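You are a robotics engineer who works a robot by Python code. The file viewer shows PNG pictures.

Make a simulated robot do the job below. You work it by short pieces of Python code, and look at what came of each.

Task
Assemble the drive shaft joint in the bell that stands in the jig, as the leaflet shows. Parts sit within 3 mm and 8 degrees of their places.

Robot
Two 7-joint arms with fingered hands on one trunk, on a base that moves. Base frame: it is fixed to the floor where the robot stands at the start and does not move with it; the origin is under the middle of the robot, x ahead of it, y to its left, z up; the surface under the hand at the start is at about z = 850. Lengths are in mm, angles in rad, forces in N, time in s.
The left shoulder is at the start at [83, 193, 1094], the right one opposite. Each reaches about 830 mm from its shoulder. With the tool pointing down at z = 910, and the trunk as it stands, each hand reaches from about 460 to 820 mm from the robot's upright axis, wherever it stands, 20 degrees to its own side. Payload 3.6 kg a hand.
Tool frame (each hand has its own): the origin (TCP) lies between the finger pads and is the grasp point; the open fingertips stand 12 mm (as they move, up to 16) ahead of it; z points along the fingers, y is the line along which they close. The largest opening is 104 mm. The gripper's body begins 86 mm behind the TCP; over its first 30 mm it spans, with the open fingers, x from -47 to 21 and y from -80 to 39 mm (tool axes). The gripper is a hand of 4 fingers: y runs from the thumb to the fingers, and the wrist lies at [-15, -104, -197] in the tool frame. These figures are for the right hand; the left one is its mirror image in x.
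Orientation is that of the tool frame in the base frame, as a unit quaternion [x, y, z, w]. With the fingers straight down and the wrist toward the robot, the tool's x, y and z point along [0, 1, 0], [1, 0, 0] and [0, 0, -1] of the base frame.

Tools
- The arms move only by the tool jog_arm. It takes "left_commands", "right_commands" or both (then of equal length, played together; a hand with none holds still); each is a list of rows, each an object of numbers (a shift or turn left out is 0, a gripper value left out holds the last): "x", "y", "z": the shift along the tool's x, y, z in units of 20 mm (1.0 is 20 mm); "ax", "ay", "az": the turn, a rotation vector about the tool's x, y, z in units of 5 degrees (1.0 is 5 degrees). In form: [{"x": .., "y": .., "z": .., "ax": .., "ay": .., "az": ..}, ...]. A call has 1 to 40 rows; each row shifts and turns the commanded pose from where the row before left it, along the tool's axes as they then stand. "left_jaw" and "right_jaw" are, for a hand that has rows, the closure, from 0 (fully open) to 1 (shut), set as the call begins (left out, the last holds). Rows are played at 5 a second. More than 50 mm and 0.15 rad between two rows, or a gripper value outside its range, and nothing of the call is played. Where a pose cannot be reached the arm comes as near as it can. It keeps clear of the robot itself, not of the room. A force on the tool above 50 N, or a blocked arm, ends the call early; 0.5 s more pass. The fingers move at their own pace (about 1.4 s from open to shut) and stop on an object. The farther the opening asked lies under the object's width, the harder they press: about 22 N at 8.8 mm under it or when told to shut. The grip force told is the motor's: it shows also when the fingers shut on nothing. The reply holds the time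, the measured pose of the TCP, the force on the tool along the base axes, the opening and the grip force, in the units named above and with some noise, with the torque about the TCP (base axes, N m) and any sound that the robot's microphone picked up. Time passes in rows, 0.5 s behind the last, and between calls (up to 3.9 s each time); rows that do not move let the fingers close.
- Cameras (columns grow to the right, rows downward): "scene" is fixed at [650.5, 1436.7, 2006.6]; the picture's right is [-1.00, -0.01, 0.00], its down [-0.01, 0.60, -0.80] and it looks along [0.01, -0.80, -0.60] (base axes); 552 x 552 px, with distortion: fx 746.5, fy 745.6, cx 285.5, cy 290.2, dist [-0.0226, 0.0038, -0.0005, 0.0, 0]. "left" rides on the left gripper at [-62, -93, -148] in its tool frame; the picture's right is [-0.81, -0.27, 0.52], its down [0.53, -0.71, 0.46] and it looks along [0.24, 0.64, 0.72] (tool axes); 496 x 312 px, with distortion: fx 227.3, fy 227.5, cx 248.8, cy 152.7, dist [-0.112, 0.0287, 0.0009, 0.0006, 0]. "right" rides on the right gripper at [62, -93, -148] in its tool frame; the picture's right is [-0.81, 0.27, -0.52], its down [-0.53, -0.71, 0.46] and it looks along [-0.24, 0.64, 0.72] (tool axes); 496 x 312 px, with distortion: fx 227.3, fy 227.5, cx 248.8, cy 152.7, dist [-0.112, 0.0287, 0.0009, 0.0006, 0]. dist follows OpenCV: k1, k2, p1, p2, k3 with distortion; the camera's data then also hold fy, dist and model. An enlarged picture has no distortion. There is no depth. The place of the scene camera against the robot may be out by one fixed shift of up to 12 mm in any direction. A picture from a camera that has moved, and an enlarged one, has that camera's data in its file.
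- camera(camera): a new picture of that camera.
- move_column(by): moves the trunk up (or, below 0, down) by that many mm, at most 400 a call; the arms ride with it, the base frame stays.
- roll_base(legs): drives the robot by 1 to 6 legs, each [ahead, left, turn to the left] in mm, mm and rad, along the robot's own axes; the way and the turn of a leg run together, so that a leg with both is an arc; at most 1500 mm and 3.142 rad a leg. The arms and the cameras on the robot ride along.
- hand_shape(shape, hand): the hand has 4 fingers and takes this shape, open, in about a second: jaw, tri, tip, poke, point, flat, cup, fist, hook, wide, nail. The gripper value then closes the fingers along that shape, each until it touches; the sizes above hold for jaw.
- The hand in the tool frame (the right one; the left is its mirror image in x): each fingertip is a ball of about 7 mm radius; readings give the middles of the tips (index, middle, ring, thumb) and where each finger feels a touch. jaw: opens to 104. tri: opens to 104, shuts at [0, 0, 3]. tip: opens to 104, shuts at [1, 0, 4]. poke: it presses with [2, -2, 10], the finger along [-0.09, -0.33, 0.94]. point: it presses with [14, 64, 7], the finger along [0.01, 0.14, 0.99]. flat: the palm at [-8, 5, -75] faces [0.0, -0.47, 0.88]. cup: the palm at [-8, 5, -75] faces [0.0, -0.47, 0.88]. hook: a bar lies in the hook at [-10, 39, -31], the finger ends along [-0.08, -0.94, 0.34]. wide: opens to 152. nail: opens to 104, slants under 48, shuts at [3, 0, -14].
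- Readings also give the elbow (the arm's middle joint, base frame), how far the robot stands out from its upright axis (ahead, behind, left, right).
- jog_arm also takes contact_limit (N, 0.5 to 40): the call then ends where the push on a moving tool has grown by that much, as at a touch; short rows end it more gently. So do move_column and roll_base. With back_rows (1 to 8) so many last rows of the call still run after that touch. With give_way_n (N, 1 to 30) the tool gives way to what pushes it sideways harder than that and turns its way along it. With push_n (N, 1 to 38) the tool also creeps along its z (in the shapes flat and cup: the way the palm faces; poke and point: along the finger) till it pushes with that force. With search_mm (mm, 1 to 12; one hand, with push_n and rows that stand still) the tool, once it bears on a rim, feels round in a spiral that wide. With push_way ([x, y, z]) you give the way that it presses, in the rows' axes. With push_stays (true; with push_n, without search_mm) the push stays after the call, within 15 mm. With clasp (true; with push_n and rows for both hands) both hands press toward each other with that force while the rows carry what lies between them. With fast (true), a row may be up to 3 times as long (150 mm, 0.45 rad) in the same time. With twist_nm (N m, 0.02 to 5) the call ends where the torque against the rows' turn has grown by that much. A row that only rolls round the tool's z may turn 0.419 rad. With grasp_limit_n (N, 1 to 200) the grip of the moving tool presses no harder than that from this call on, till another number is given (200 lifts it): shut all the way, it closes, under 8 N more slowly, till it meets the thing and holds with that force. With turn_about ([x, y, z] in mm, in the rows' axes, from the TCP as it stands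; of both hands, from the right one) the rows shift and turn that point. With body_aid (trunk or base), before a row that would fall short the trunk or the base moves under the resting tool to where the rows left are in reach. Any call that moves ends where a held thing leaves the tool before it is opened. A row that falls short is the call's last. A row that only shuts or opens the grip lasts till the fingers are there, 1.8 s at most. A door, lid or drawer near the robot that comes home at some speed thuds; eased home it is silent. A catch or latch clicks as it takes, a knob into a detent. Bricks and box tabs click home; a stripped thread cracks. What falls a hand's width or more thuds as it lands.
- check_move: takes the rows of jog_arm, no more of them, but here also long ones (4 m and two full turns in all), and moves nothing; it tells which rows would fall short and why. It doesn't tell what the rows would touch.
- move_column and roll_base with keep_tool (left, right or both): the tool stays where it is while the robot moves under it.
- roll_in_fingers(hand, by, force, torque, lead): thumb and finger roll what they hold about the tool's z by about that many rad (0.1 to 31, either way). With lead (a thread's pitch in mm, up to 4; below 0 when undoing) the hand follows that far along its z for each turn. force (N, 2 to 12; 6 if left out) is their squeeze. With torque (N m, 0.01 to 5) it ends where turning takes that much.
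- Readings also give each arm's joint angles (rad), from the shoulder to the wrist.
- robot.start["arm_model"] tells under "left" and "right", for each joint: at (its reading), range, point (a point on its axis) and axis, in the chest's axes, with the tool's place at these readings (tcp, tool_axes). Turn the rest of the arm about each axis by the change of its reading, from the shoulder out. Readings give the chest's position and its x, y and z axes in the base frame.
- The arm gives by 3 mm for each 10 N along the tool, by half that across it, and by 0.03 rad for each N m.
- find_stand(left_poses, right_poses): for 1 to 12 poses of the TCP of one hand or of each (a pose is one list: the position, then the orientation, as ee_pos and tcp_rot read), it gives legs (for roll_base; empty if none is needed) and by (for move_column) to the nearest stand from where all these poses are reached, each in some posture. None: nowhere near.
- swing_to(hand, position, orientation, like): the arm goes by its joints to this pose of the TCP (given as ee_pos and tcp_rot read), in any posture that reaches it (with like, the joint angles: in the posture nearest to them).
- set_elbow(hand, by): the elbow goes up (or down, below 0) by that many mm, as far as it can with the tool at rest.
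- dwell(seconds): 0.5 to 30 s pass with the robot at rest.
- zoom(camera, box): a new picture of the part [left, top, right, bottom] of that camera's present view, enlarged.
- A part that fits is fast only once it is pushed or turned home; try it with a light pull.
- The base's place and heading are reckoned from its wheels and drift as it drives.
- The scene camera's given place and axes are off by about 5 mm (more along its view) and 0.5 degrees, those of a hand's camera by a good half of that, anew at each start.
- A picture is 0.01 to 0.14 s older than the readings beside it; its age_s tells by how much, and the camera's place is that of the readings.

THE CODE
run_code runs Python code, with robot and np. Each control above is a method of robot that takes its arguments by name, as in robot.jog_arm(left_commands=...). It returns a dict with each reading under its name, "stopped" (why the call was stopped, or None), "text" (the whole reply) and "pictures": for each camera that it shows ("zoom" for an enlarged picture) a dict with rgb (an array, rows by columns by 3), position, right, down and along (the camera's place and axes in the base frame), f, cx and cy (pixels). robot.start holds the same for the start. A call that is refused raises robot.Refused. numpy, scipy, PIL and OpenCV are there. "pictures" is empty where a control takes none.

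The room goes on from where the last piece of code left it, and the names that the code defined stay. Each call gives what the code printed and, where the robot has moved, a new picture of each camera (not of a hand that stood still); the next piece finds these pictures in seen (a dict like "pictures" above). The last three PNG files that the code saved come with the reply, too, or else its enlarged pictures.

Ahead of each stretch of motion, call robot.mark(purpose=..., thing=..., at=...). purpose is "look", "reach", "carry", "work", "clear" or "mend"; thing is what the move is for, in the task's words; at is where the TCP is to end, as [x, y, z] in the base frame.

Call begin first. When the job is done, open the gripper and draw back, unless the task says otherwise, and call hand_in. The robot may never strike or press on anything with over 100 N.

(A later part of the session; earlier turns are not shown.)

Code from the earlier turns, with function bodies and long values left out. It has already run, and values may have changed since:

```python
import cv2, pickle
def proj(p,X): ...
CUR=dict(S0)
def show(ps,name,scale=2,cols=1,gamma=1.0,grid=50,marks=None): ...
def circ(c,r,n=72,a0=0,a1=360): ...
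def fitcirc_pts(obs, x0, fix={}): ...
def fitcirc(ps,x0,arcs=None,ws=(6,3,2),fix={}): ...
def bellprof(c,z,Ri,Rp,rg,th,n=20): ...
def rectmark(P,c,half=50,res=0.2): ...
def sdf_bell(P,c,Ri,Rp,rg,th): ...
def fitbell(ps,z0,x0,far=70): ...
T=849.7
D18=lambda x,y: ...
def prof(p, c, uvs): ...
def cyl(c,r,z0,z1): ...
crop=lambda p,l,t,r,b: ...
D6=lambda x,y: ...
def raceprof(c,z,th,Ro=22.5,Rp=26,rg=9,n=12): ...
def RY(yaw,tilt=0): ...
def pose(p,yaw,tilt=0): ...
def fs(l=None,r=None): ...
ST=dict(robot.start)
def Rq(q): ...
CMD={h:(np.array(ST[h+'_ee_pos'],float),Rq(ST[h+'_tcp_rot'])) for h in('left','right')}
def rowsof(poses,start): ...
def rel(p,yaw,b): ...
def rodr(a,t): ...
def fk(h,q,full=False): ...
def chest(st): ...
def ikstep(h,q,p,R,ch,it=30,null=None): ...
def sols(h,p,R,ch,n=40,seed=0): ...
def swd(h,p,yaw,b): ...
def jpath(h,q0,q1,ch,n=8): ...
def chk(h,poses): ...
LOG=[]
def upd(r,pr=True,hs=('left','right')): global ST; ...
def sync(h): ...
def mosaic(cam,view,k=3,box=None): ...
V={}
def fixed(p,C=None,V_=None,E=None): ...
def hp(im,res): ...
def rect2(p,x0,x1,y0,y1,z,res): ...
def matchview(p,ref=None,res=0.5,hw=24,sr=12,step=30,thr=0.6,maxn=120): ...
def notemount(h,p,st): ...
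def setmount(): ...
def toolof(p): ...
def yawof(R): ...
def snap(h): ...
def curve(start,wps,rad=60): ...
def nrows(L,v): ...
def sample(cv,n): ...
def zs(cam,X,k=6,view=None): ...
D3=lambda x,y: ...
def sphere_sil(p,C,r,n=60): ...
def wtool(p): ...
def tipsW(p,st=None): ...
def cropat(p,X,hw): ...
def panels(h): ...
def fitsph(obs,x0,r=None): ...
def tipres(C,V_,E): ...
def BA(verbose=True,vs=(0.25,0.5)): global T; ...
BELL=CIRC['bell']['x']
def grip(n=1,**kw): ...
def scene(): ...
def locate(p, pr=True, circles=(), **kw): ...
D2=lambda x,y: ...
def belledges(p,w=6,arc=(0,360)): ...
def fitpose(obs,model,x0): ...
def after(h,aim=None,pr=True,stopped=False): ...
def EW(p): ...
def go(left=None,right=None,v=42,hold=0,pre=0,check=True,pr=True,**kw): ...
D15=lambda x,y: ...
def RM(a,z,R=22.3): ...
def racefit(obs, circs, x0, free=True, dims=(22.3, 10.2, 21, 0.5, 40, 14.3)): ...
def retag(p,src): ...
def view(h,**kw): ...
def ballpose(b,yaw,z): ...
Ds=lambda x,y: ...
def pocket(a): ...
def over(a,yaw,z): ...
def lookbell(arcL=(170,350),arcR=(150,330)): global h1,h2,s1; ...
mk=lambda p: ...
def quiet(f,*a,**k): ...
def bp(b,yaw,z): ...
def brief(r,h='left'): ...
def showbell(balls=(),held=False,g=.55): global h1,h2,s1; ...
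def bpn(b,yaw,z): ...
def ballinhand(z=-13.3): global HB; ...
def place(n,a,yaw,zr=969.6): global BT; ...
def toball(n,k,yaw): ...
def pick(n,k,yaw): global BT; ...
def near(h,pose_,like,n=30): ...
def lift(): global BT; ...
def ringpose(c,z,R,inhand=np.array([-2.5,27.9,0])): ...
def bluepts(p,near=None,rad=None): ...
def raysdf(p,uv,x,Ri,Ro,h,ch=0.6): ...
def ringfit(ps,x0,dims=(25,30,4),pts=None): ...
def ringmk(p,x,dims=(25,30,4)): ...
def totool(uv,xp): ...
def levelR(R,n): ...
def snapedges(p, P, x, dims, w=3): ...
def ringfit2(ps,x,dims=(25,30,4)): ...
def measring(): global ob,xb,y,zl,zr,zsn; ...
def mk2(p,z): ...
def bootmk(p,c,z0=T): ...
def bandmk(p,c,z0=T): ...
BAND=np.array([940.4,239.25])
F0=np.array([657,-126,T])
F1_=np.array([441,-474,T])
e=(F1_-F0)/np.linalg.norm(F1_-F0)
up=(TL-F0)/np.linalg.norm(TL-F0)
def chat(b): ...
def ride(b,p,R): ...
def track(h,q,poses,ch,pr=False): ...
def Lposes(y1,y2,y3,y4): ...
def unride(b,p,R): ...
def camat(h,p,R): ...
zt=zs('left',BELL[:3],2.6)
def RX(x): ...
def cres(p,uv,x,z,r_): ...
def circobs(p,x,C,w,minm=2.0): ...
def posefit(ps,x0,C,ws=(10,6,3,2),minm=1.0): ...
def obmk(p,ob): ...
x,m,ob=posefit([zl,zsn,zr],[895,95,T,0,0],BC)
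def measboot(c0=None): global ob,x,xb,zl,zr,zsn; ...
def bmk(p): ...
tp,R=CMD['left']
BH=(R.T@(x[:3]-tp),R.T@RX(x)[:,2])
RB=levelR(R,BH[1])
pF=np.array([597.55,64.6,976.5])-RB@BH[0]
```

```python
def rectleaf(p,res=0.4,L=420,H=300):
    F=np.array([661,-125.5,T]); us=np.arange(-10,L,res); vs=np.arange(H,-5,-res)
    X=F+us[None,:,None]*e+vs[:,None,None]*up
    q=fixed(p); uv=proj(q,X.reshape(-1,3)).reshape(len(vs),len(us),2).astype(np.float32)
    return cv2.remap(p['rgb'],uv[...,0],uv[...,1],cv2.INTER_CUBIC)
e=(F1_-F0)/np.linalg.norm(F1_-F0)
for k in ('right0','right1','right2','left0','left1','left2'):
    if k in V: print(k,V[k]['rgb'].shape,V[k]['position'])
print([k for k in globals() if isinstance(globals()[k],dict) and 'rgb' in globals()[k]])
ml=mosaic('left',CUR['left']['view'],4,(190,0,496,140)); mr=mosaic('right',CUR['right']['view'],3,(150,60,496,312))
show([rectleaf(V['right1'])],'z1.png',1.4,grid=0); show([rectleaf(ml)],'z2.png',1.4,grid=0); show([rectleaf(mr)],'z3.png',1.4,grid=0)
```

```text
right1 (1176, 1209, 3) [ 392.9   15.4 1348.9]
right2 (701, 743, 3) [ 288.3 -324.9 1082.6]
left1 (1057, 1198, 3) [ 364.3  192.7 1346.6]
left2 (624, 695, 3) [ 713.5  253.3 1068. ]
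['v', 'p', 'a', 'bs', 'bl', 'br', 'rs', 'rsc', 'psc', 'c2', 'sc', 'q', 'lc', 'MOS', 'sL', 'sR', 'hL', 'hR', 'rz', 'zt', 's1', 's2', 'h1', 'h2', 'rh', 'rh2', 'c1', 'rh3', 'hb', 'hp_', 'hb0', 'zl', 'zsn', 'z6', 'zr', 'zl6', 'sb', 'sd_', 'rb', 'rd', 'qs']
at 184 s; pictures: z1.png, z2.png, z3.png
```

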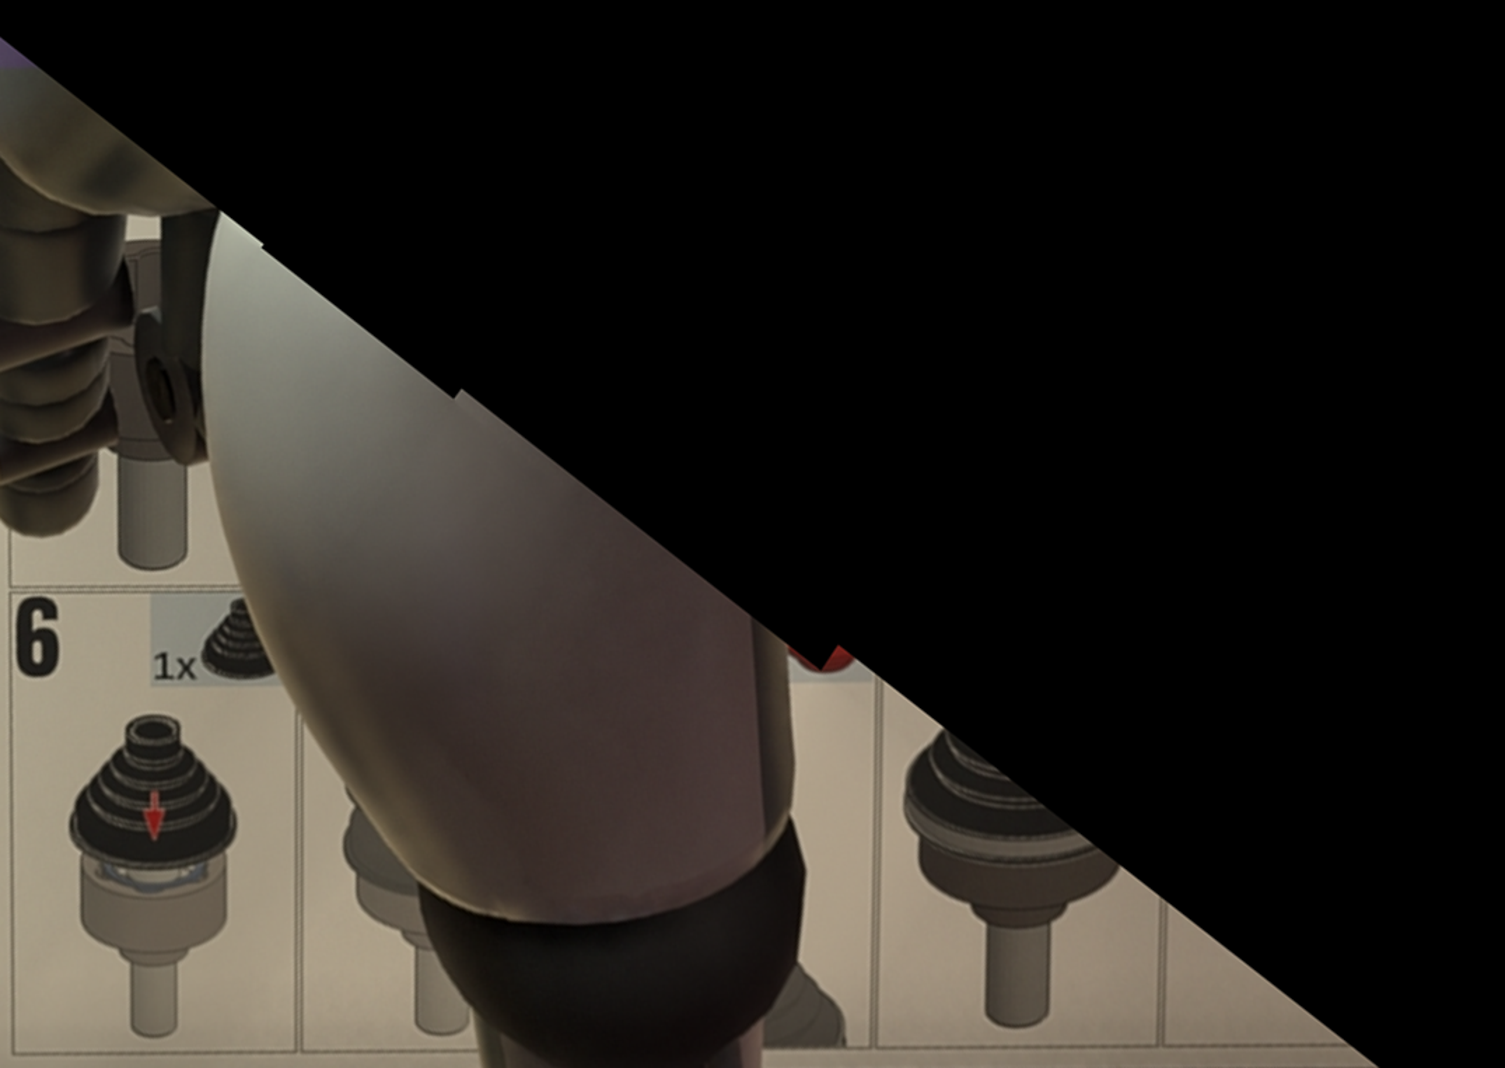

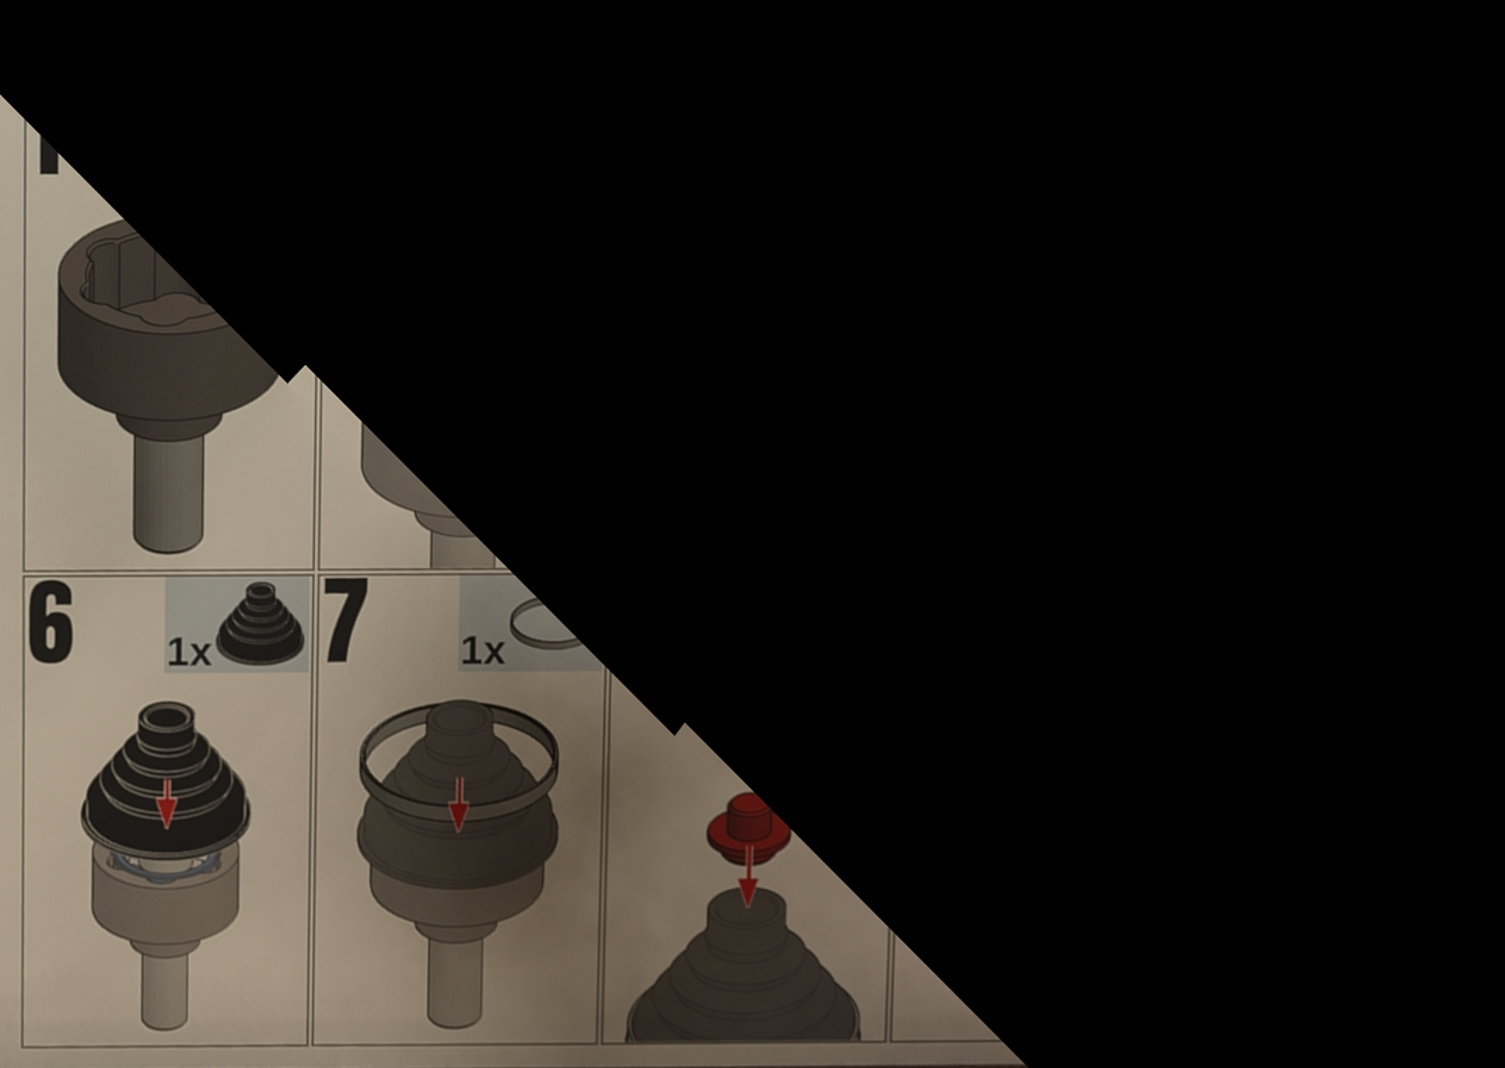

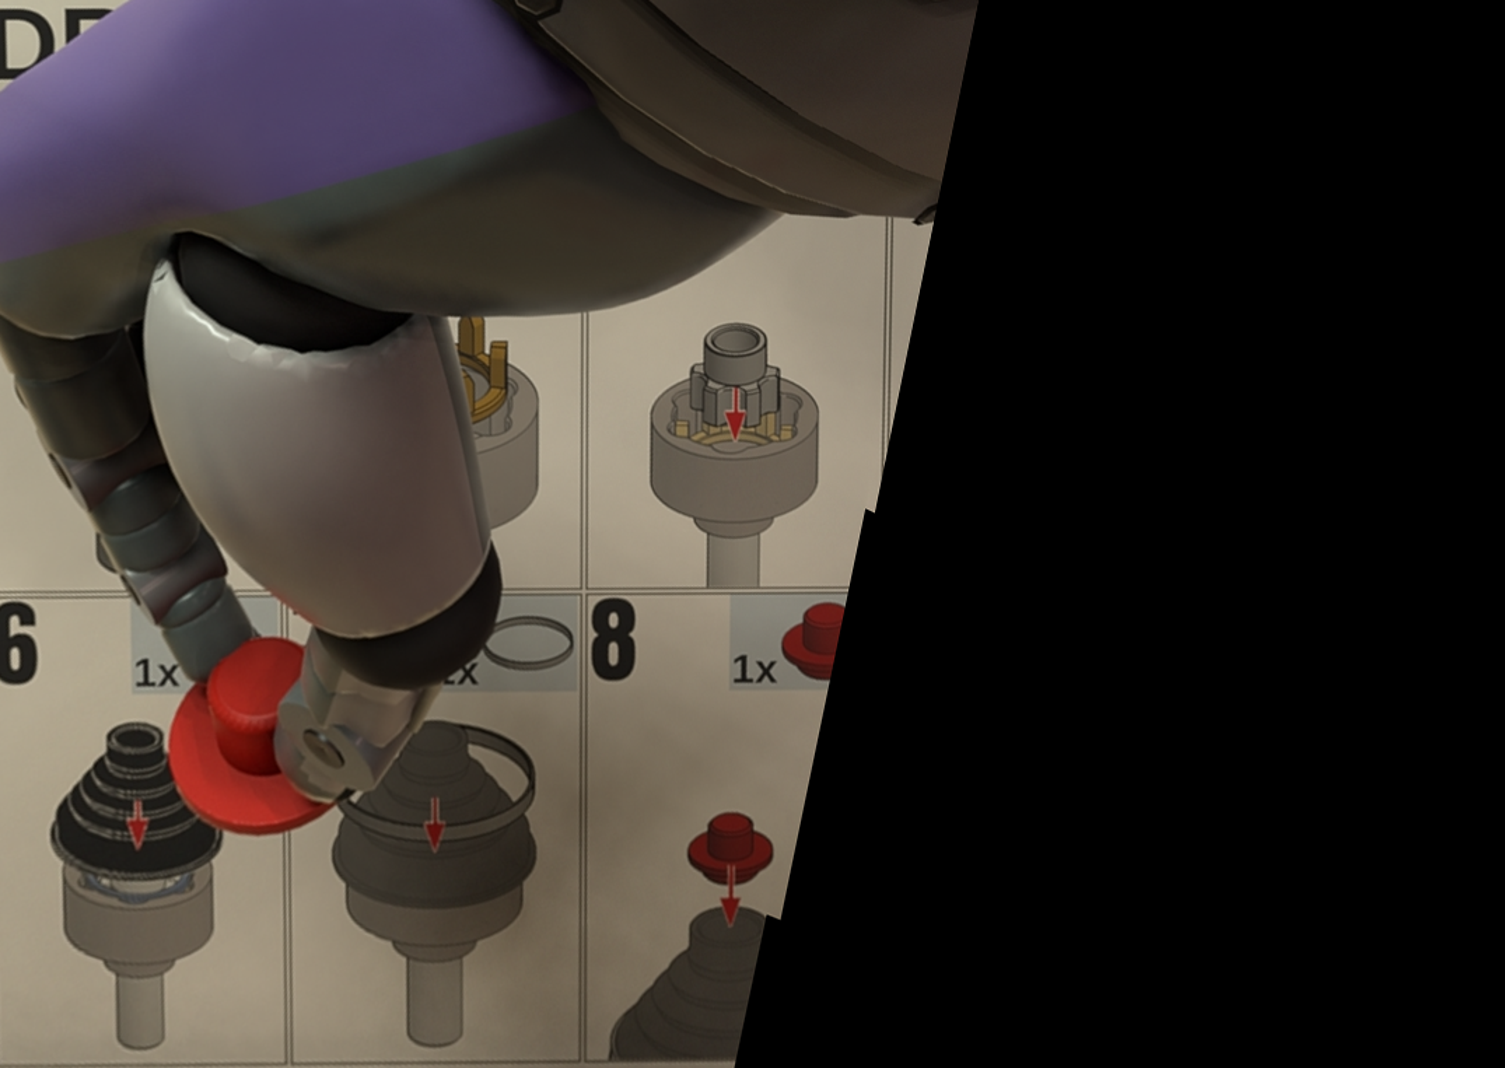

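```python
def ringC(p): pass
RC=[(0,24.9,'far',70),(4,25.4,'near',70),(4,29.5,'far',70)]
P3=[V['right36'],V['left98'],V['left100'],V['right38'],zt]
for nm,z0,r0,kind in (('top in near',974,25,'near'),('bot in far',970,25,'far'),('top out far',974,30,'far')):
    print(nm,fitcirc(P3,[597.6,64.6,z0,r0],[kind]*5,ws=(3,2,2))[:2])
print('bell',fitcirc(P3,BELL,None,ws=(3,2,2))[:2])
for p in (zt,V['left100']):
    print('top view: in',fitcirc([p],[597.6,64.6,974,25],None,ws=(3,2,2),fix={2:974})[:2],'out',fitcirc([p],[597.6,64.6,974,29.4],None,ws=(3,2,2),fix={2:974})[:2],'rim',fitcirc([p],BELL,None,ws=(3,2,2),fix={2:975.32})[:2])
ks=[k for k in V if k.startswith('right')]; print(ks)
a=cropat(V['right36'],np.array([597.5,64.6,972]),75); b=cropat(V['right30'] if 'right30' in V else V[ks[-16]],np.array([597.5,64.6,972]),75)
def pm(p,z): return proj(fixed(p),np.vstack([circ([597.5,64.6,z],r_,6,45.9,45.9+300) for r_ in (23,25,27)]))
show([a,b],'z1.png',6,2,gamma=0.7,marks=[[pm(a,969.2)],[pm(b,969.2)]],grid=0)
```

```text
top in near (array([597.51,  64.44, 974.53,  25.27]), np.float64(0.21248517428858812))
bot in far (array([597.51,  64.45, 970.02,  24.99]), np.float64(0.41238087375491705))
top out far (array([597.62,  64.37, 974.89,  28.97]), np.float64(0.32971207244691325))
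bell (array([597.45,  64.7 , 975.44,  41.89]), np.float64(0.14505454304071963))
top view: in (array([597.55,  64.47, 974.  ,  25.42]), np.float64(0.032329004885667055)) out (array([597.58,  64.45, 974.  ,  29.18]), np.float64(0.0308683743961473)) rim (array([597.43,  64.77, 975.32,  41.98]), np.float64(0.054655122728747216))
top view: in (array([597.56,  64.49, 974.  ,  25.39]), np.float64(0.11937049302023792)) out (array([597.61,  64.49, 974.  ,  29.21]), np.float64(0.03017629559974726)) rim (array([597.44,  64.82, 975.32,  41.97]), np.float64(0.07656965375619412))
['right1', 'right2', 'right4', 'right6', 'right7', 'right8', 'right9', 'right10', 'right11', 'right12', 'right14', 'right16', 'right17', 'right20', 'right21', 'right22', 'right23', 'right24', 'right25', 'right26', 'right27', 'right28', 'right29', 'right30', 'right31', 'right32', 'right33', 'right34', 'right35', 'right36', 'right37', 'right38', 'right39', 'right40', 'right41', 'right42', 'right43', 'right44']
at 184 s; pictures: z1.png
```

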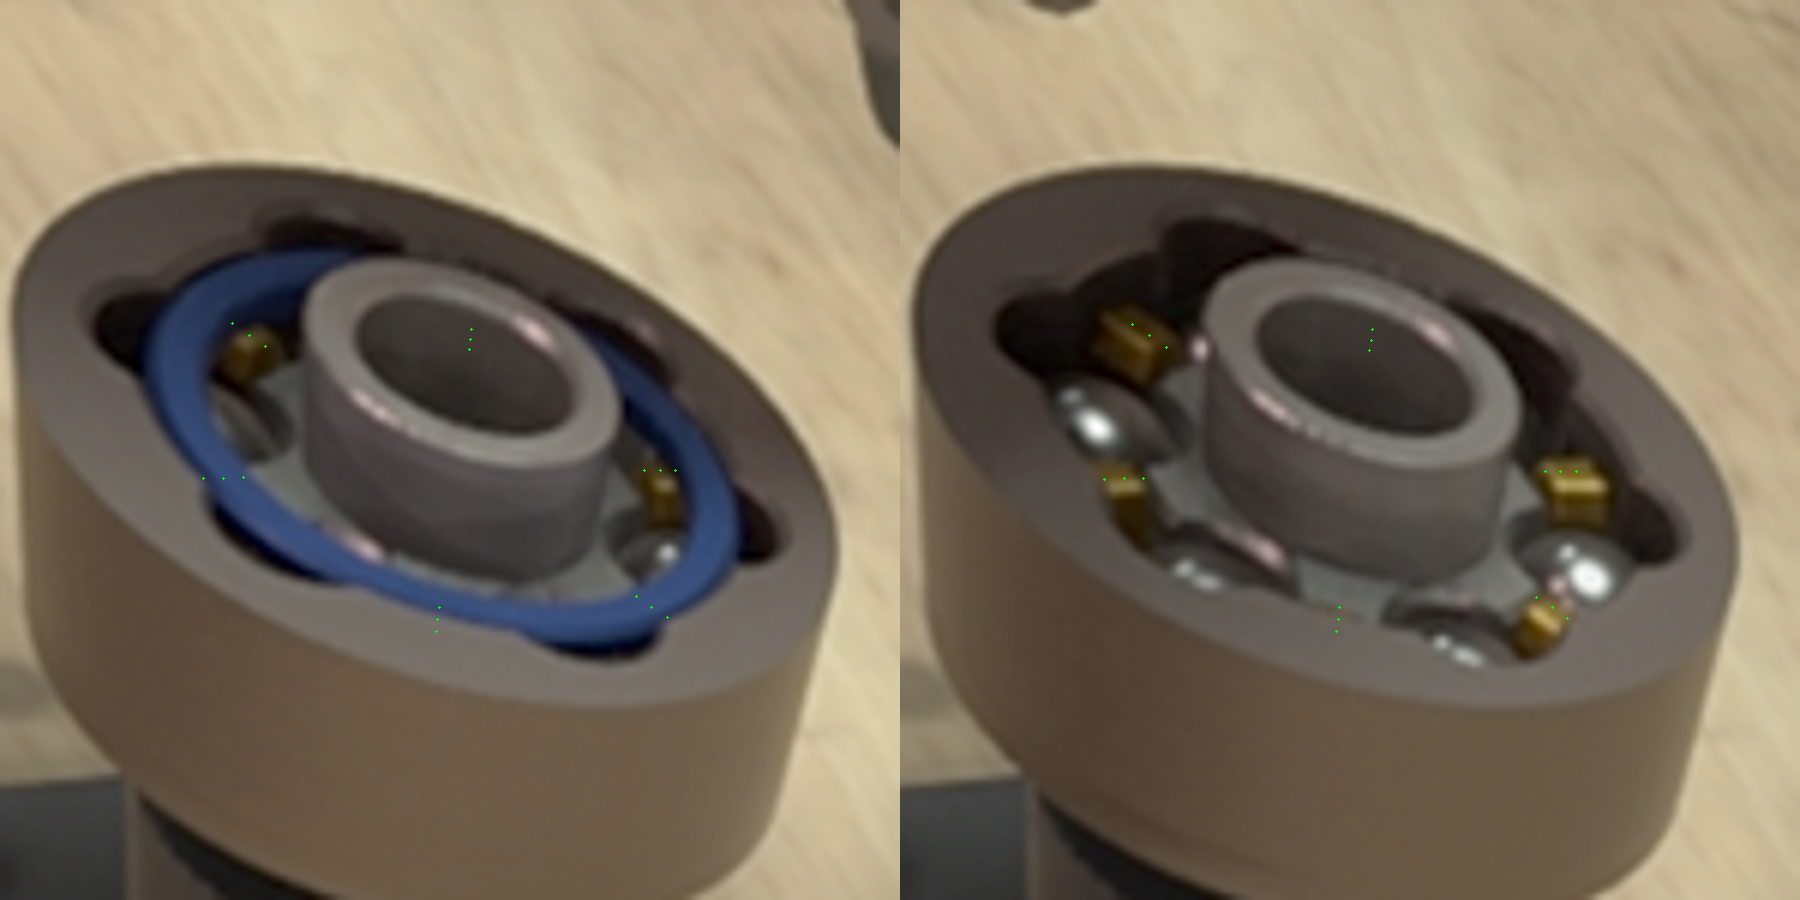

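```python
tp,R=CMD['left']
RG=RY(-18,-0.9); pG=np.array([*BAND,T+11.3])-RG@np.array([3.5,0,0]); pH=pG+[0,0,16]
robot.mark(purpose='clear',thing='black boot',at=(tp+[0,0,25]).round(1).tolist())
r=go(left=[(tp+[0,0,22],R)],v=22,pre=2,left_jaw=0.0,pr=False); brief(r); print(r['left_fingertips'],[s for s in r['text'].split('\n') if 'heard' in s])
robot.mark(purpose='reach',thing='steel band',at=pG.round(1).tolist())
W=[(np.array([760,150,1045.]),RY(-30),120),(pH+[0,0,50],RG,45),(pH,RG)]
r=go(left=W,v=40,hold=2)
scene(); view('left'); view('right')
c=np.array([*BAND,T+4])
zl=zs('left',c,2); zsn=zs('scene',c+[0,0,10],6); zr=zs('right',c,6)
tp,R=CMD['left']; print('band in tool',R.T@(np.array([*BAND,T])-tp), tp+np.array(ST['left_fingertips'])@R.T-[*BAND,T])
show([zl,zr],'z1.png',2,gamma=0.8,marks=[[bandmk(p,BAND)] for p in (zl,zr)]); show([zsn],'z2.png',1.8,gamma=0.7)
```

```text
t 191.2 stop None F [-1.3, -0.7, -0.1] gap 99.0 grip 0.1 [] q [2.555, 0.946, -1.433, 2.306, 1.543, -1.337, 0.798]
[[-6.3, 58.2, 2.3], [10.9, 59.5, 3.2], [28.1, 59.5, 0.1], [0.0, -59.7, 1.9]] []
t 194.4 stopped None
left [935.8 239.2 872.4] yaw -18.1 z [0.008, -0.004, -1.0] F [0.3, -0.3, 0.6] gap 99.0 grip 0.0 
   tips [[-6.3, 58.2, 2.3], [10.9, 59.5, 3.2], [28.1, 59.5, 0.1], [-0.3, -60.1, 1.4]] 
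   q [2.061, 0.613, -1.47, 0.721, 1.555, -0.904, -0.11] elb [554.3, 321.6, 1075.8]
  > right_touch: [[0.4, 7.8, 3.7], -, -, [-0.8, -9.2, 2.4]]
  > left joints allow a turn about the tool's z of: [0.175, -1.222]
   left113 tool by cam [938.91 237.84 875.48] yaw -18.13 z [0.0084, -0.0044, -1.0] cmd [939.32 235.92 877.98]
left114 89 ncc 0.94 shift [2.18 0.22] [0.6  0.61]
  corr [ 1.57  0.12  0.3  -3.24  0.85 -0.55] res 0.48 tool [937.8  237.15 874.11] yaw -18.03
right45 120 ncc 0.99 shift [ 0.27 -0.05] [0.1 0.1]
  corr [ 0.02 -0.09 -0.13 -0.63 -0.54  0.33] res 0.29 tool [ 597.35 -186.81 1053.65] yaw 15.19
band in tool [ 2.84  1.68 23.43] [[ 50.8  -26.11  21.51]
 [ 57.36 -10.16  20.59]
 [ 62.67   6.2   23.66]
 [-59.84  16.22  21.64]]
at 194 s; pictures: scene, left, z1.png, z2.png
```

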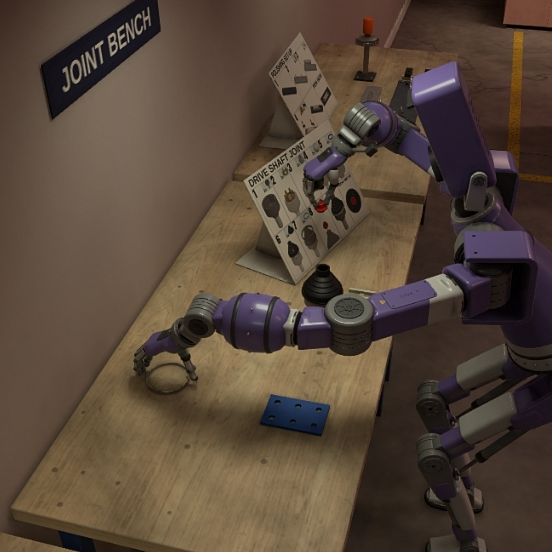

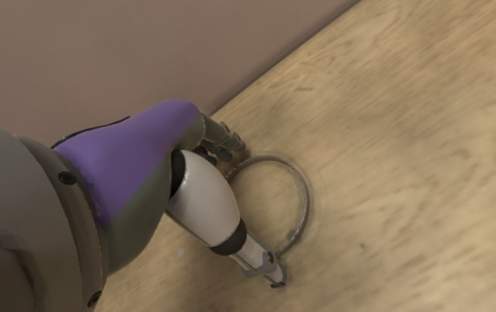

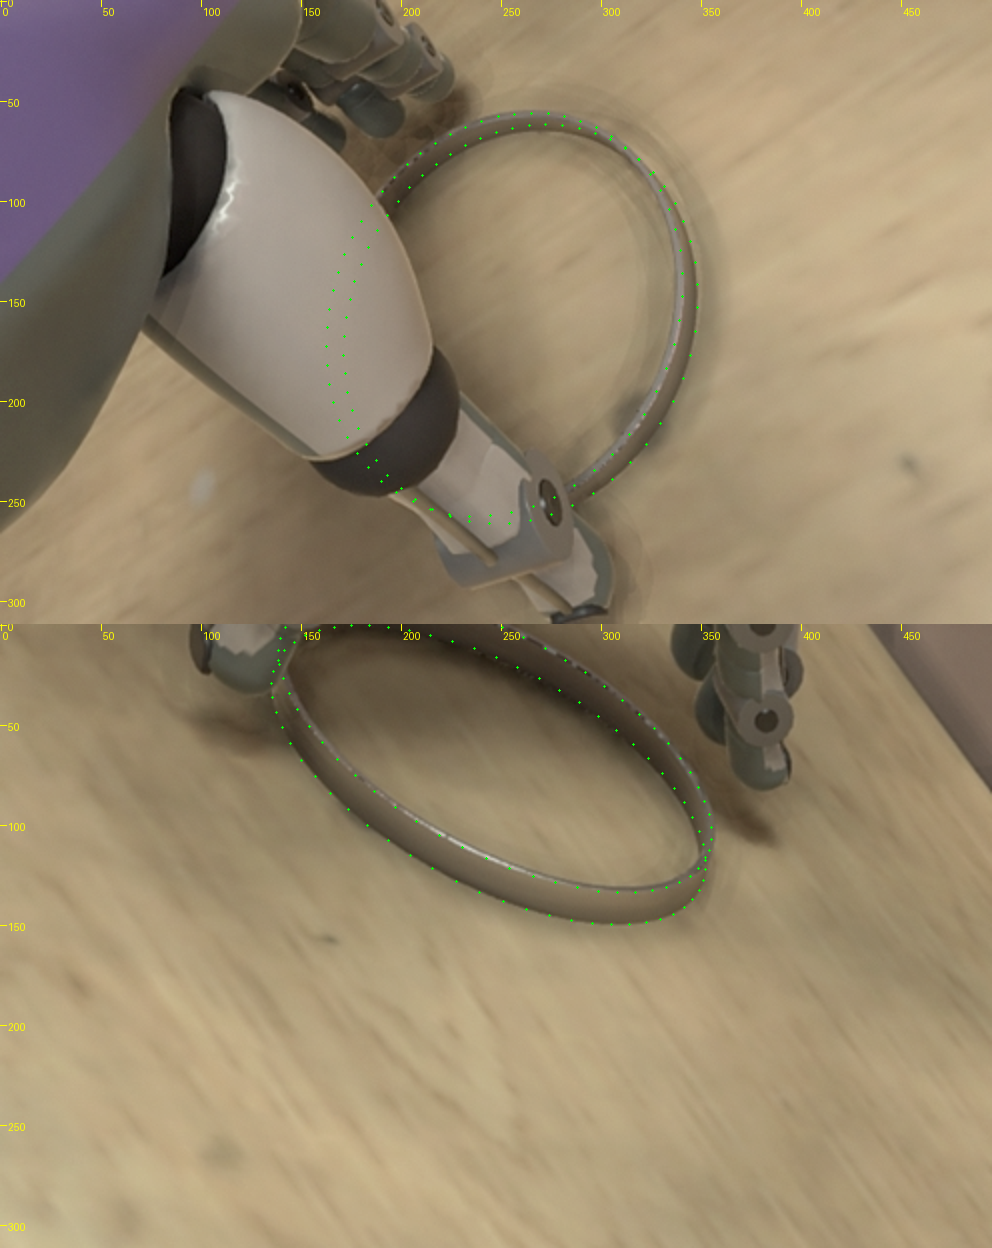

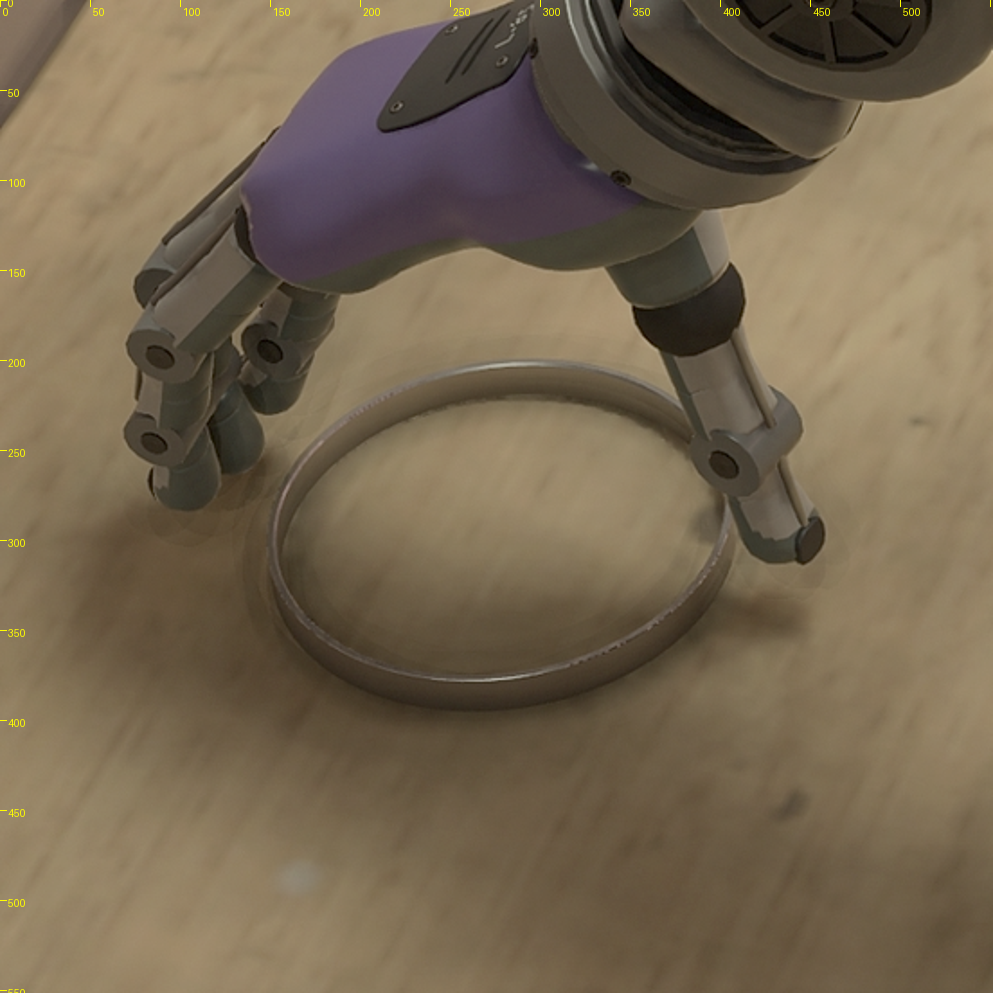

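```python
tp,R=CMD['left']
RG=RY(-18,-0.9); pG=np.array([*BAND,T+10.3])-RG@np.array([3.0,-0.4,0]); print(pG)
r=go(left=[(pG+[0,0,7],RG,3),(pG-[0,0,1.5],RG)],v=4,contact_limit=1.8)
scene(); view('left')
zl=zs('left',c,2); zsn=zs('scene',c+[0,0,10],6); zr=zs('right',c,6)
tp,R=CMD['left']; print('band in tool',R.T@(np.array([*BAND,T])-tp)); tt=tp+np.array(ST['left_fingertips'])@R.T-[*BAND,T]; print(np.c_[np.hypot(tt[:,0],tt[:,1]),tt[:,2]])
show([zl,zr],'z1.png',2,gamma=0.8); show([zsn],'z2.png',1.8,gamma=0.7)
```

```text
[939.85 236.27 860.99]
t 196.5 stopped stopped in row 6 (left hand): the force on the tool changed by as much as was asked; the commanded pose now lies on the row's line, as far along as the tool got
left [937.8 237.1 860.9] yaw -18.0 z [0.018, -0.004, -1.0] F [0.3, -0.7, 0.5] gap 99.0 grip 0.2 
   tips [[-6.3, 58.2, 2.3], [10.9, 59.5, 3.2], [28.1, 59.5, 0.1], [-0.3, -60.1, 1.4]] 
   q [2.035, 0.611, -1.464, 0.717, 1.546, -0.871, -0.113] elb [551.6, 318.2, 1068.6]
  > right_touch: [[0.5, 7.9, 4.4], -, -, [-0.4, -10.5, 3.1]]
  > left joints allow a turn about the tool's z of: [0.175, -1.222]
  > stopped in row 6 (left hand): the force on the tool changed by as much as was asked; the commanded pose now lies on the row's line, as far along as the tool got
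   left115 tool by cam [939.66 236.7  860.89] yaw -18.05 z [0.0172, -0.0029, -0.9998] cmd [939.58 236.4  860.89]
left116 78 ncc 0.94 shift [-0.19  0.29] [0.25 0.38]
  corr [-0.15 -0.44 -0.73 -1.21  0.37 -0.46] res 0.38 tool [939.27 236.56 861.58] yaw -18.01
band in tool [ 2.89  0.07 10.9 ]
[[58.71  9.52]
 [59.83  8.68]
 [64.38 11.82]
 [60.4   8.52]]
at 196 s; pictures: scene, left, z1.png, z2.png
```

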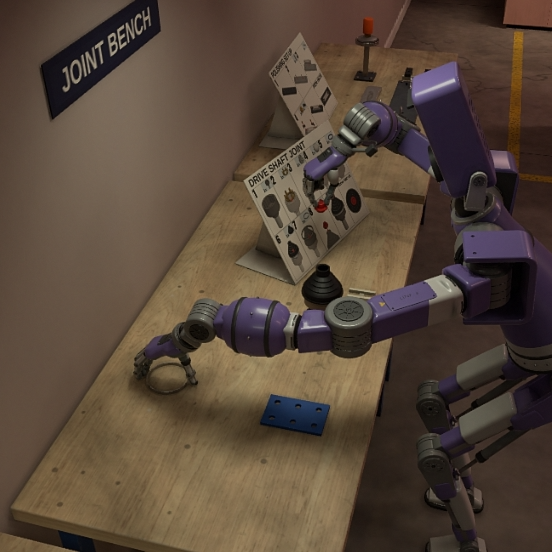

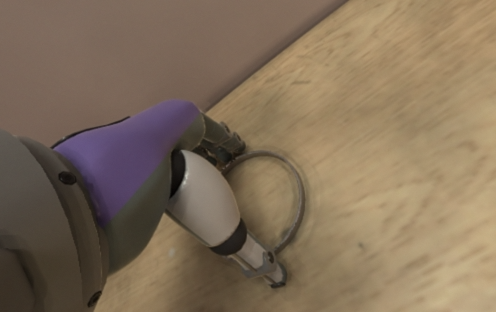

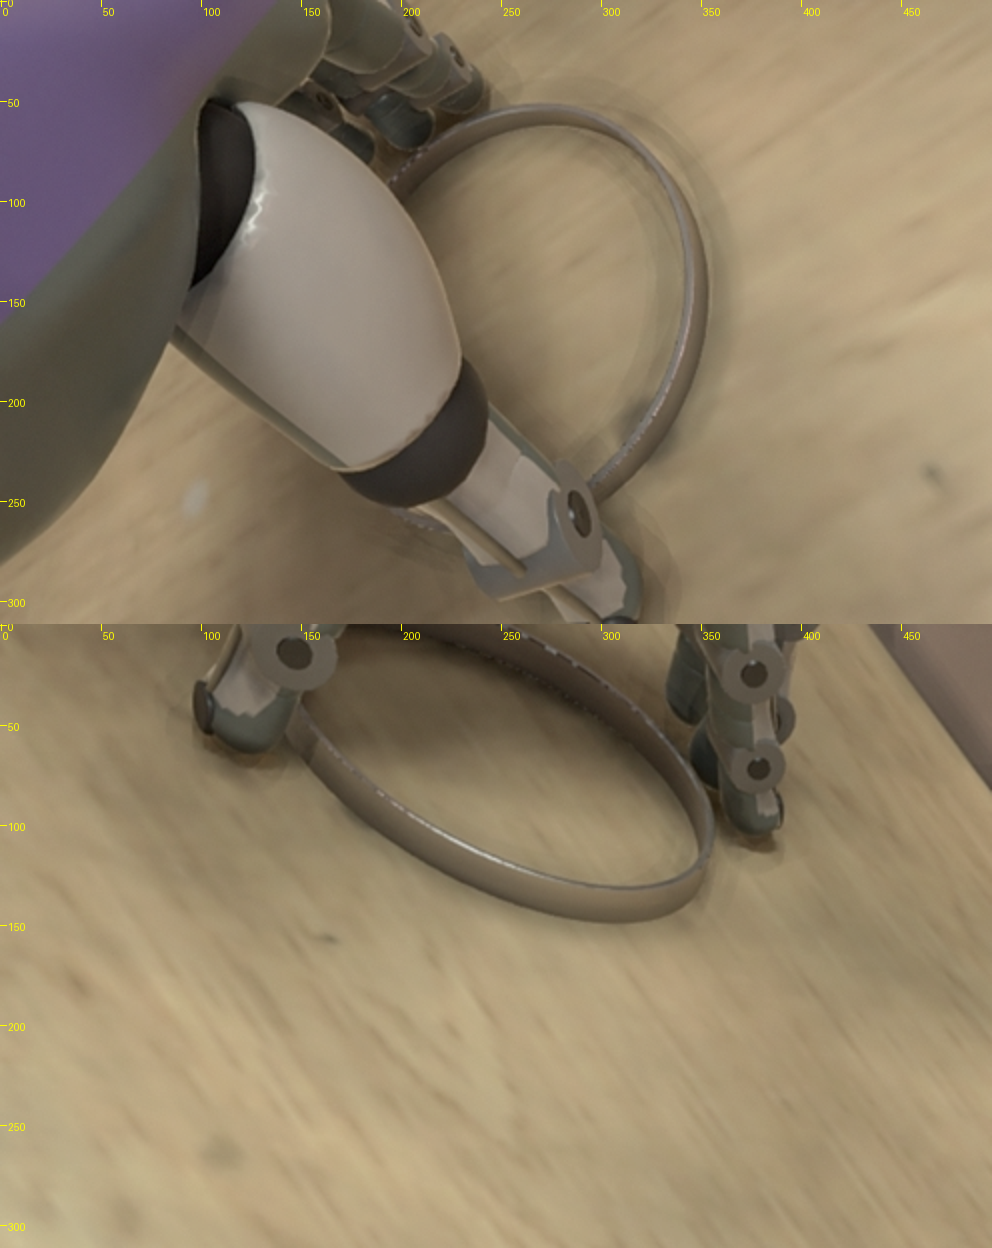

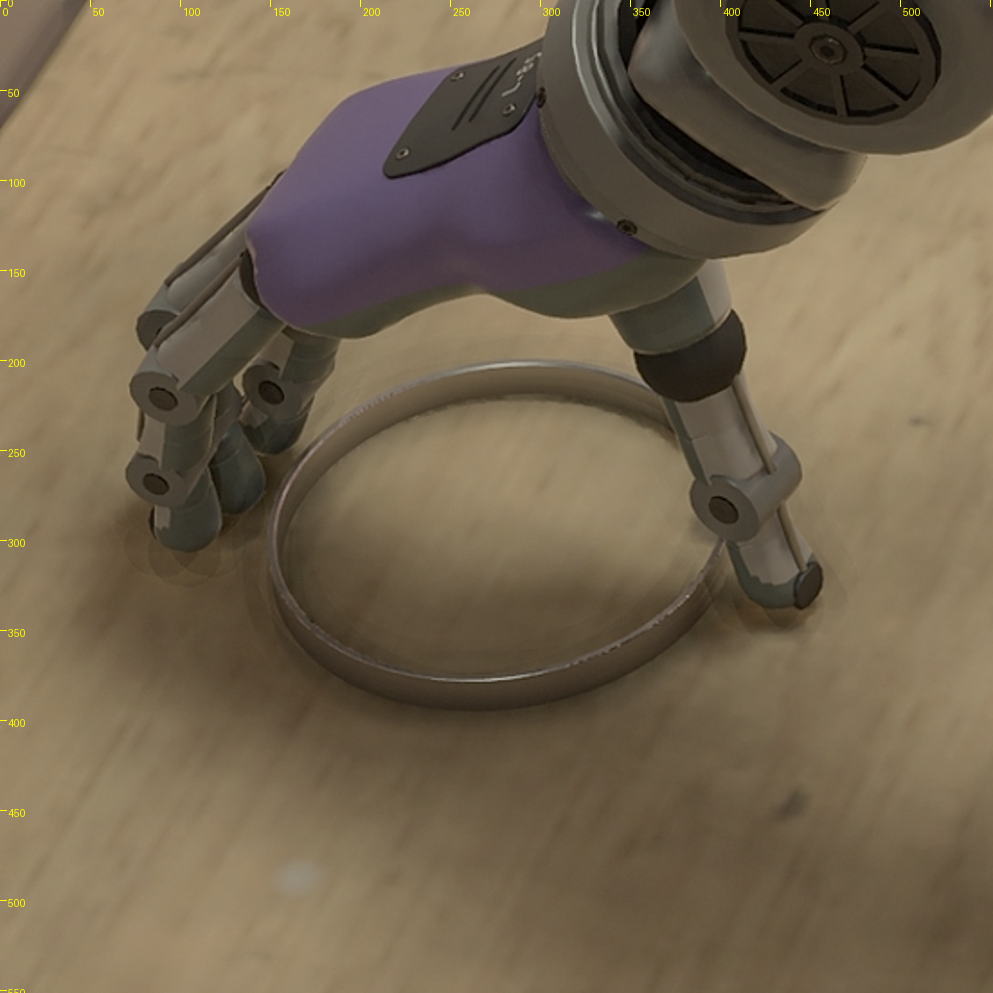

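```python
tp,R=CMD['left']
r=go(left=[(tp-[0,0,0.8],R)],v=5,hold=5,left_jaw=1.0,grasp_limit_n=7)
scene(); view('left')
zl=zs('left',c,2); zsn=zs('scene',c+[0,0,10],6); zr=zs('right',c,6)
DC=[(0,47.65,'near',70),(0,45.9,'far',60),(8,47.4,'far',60),(8,46.1,'near',60)]
x,m,ob=posefit([zl,zsn,zr],[*BAND,T,0,0],DC[:2],ws=(4,3,2)); print(x,m)
tp,R=CMD['left']; print('band in tool',R.T@(x[:3]-tp)); tt=tp+np.array(ST['left_fingertips'])@R.T-x[:3]; print(np.c_[np.hypot(tt[:,0],tt[:,1]),tt[:,2]])
show([zl,zr],'z1.png',2,gamma=0.8,marks=[obmk(p,ob) for p in (zl,zr)]); show([zsn],'z2.png',1.8,gamma=0.7,marks=[obmk(zsn,ob)])
```

```text
t 198.2 stopped None
left [937.5 237.6 861.1] yaw -18.0 z [0.015, -0.004, -1.0] F [-0.7, -0.5, 0.8] gap 90.8 grip 6.7 
   tips [[-6.1, 53.3, 5.0], [11.0, 53.5, 4.6], [28.3, 49.0, 1.2], [0.2, -51.5, 2.5]] 
   q [2.035, 0.607, -1.463, 0.712, 1.548, -0.876, -0.117] elb [551.6, 319.1, 1068.7]
  > left_touch: [[-6.0, 47.6, 3.4], [9.5, 49.0, 3.9], [24.6, 43.4, 2.9], [0.0, -48.3, 3.4]]
  > right_touch: [[-0.2, 8.5, 3.8], -, -, [0.1, -10.1, 2.2]]
  > left joints allow a turn about the tool's z of: [0.175, -1.222]
   left117 tool by cam [941.66 238.6  862.48] yaw -18.01 z [0.0153, -0.0028, -0.9999] cmd [939.27 236.56 860.78]
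left118 76 ncc 0.95 shift [3.43 1.29] [0.45 0.31]
  corr [ 2.65  0.18 -1.21 -2.2   1.11  0.76] res 0.44 tool [939.04 237.03 861.65] yaw -18.00
[940.99 239.92 850.65   0.06  -0.03] 0.08776791686104843
band in tool [ 3.32  0.82 11.02]
[[53.25  6.67]
 [53.15  7.11]
 [54.15 10.49]
 [52.51  7.84]]
at 198 s; pictures: scene, left, z1.png, z2.png
```

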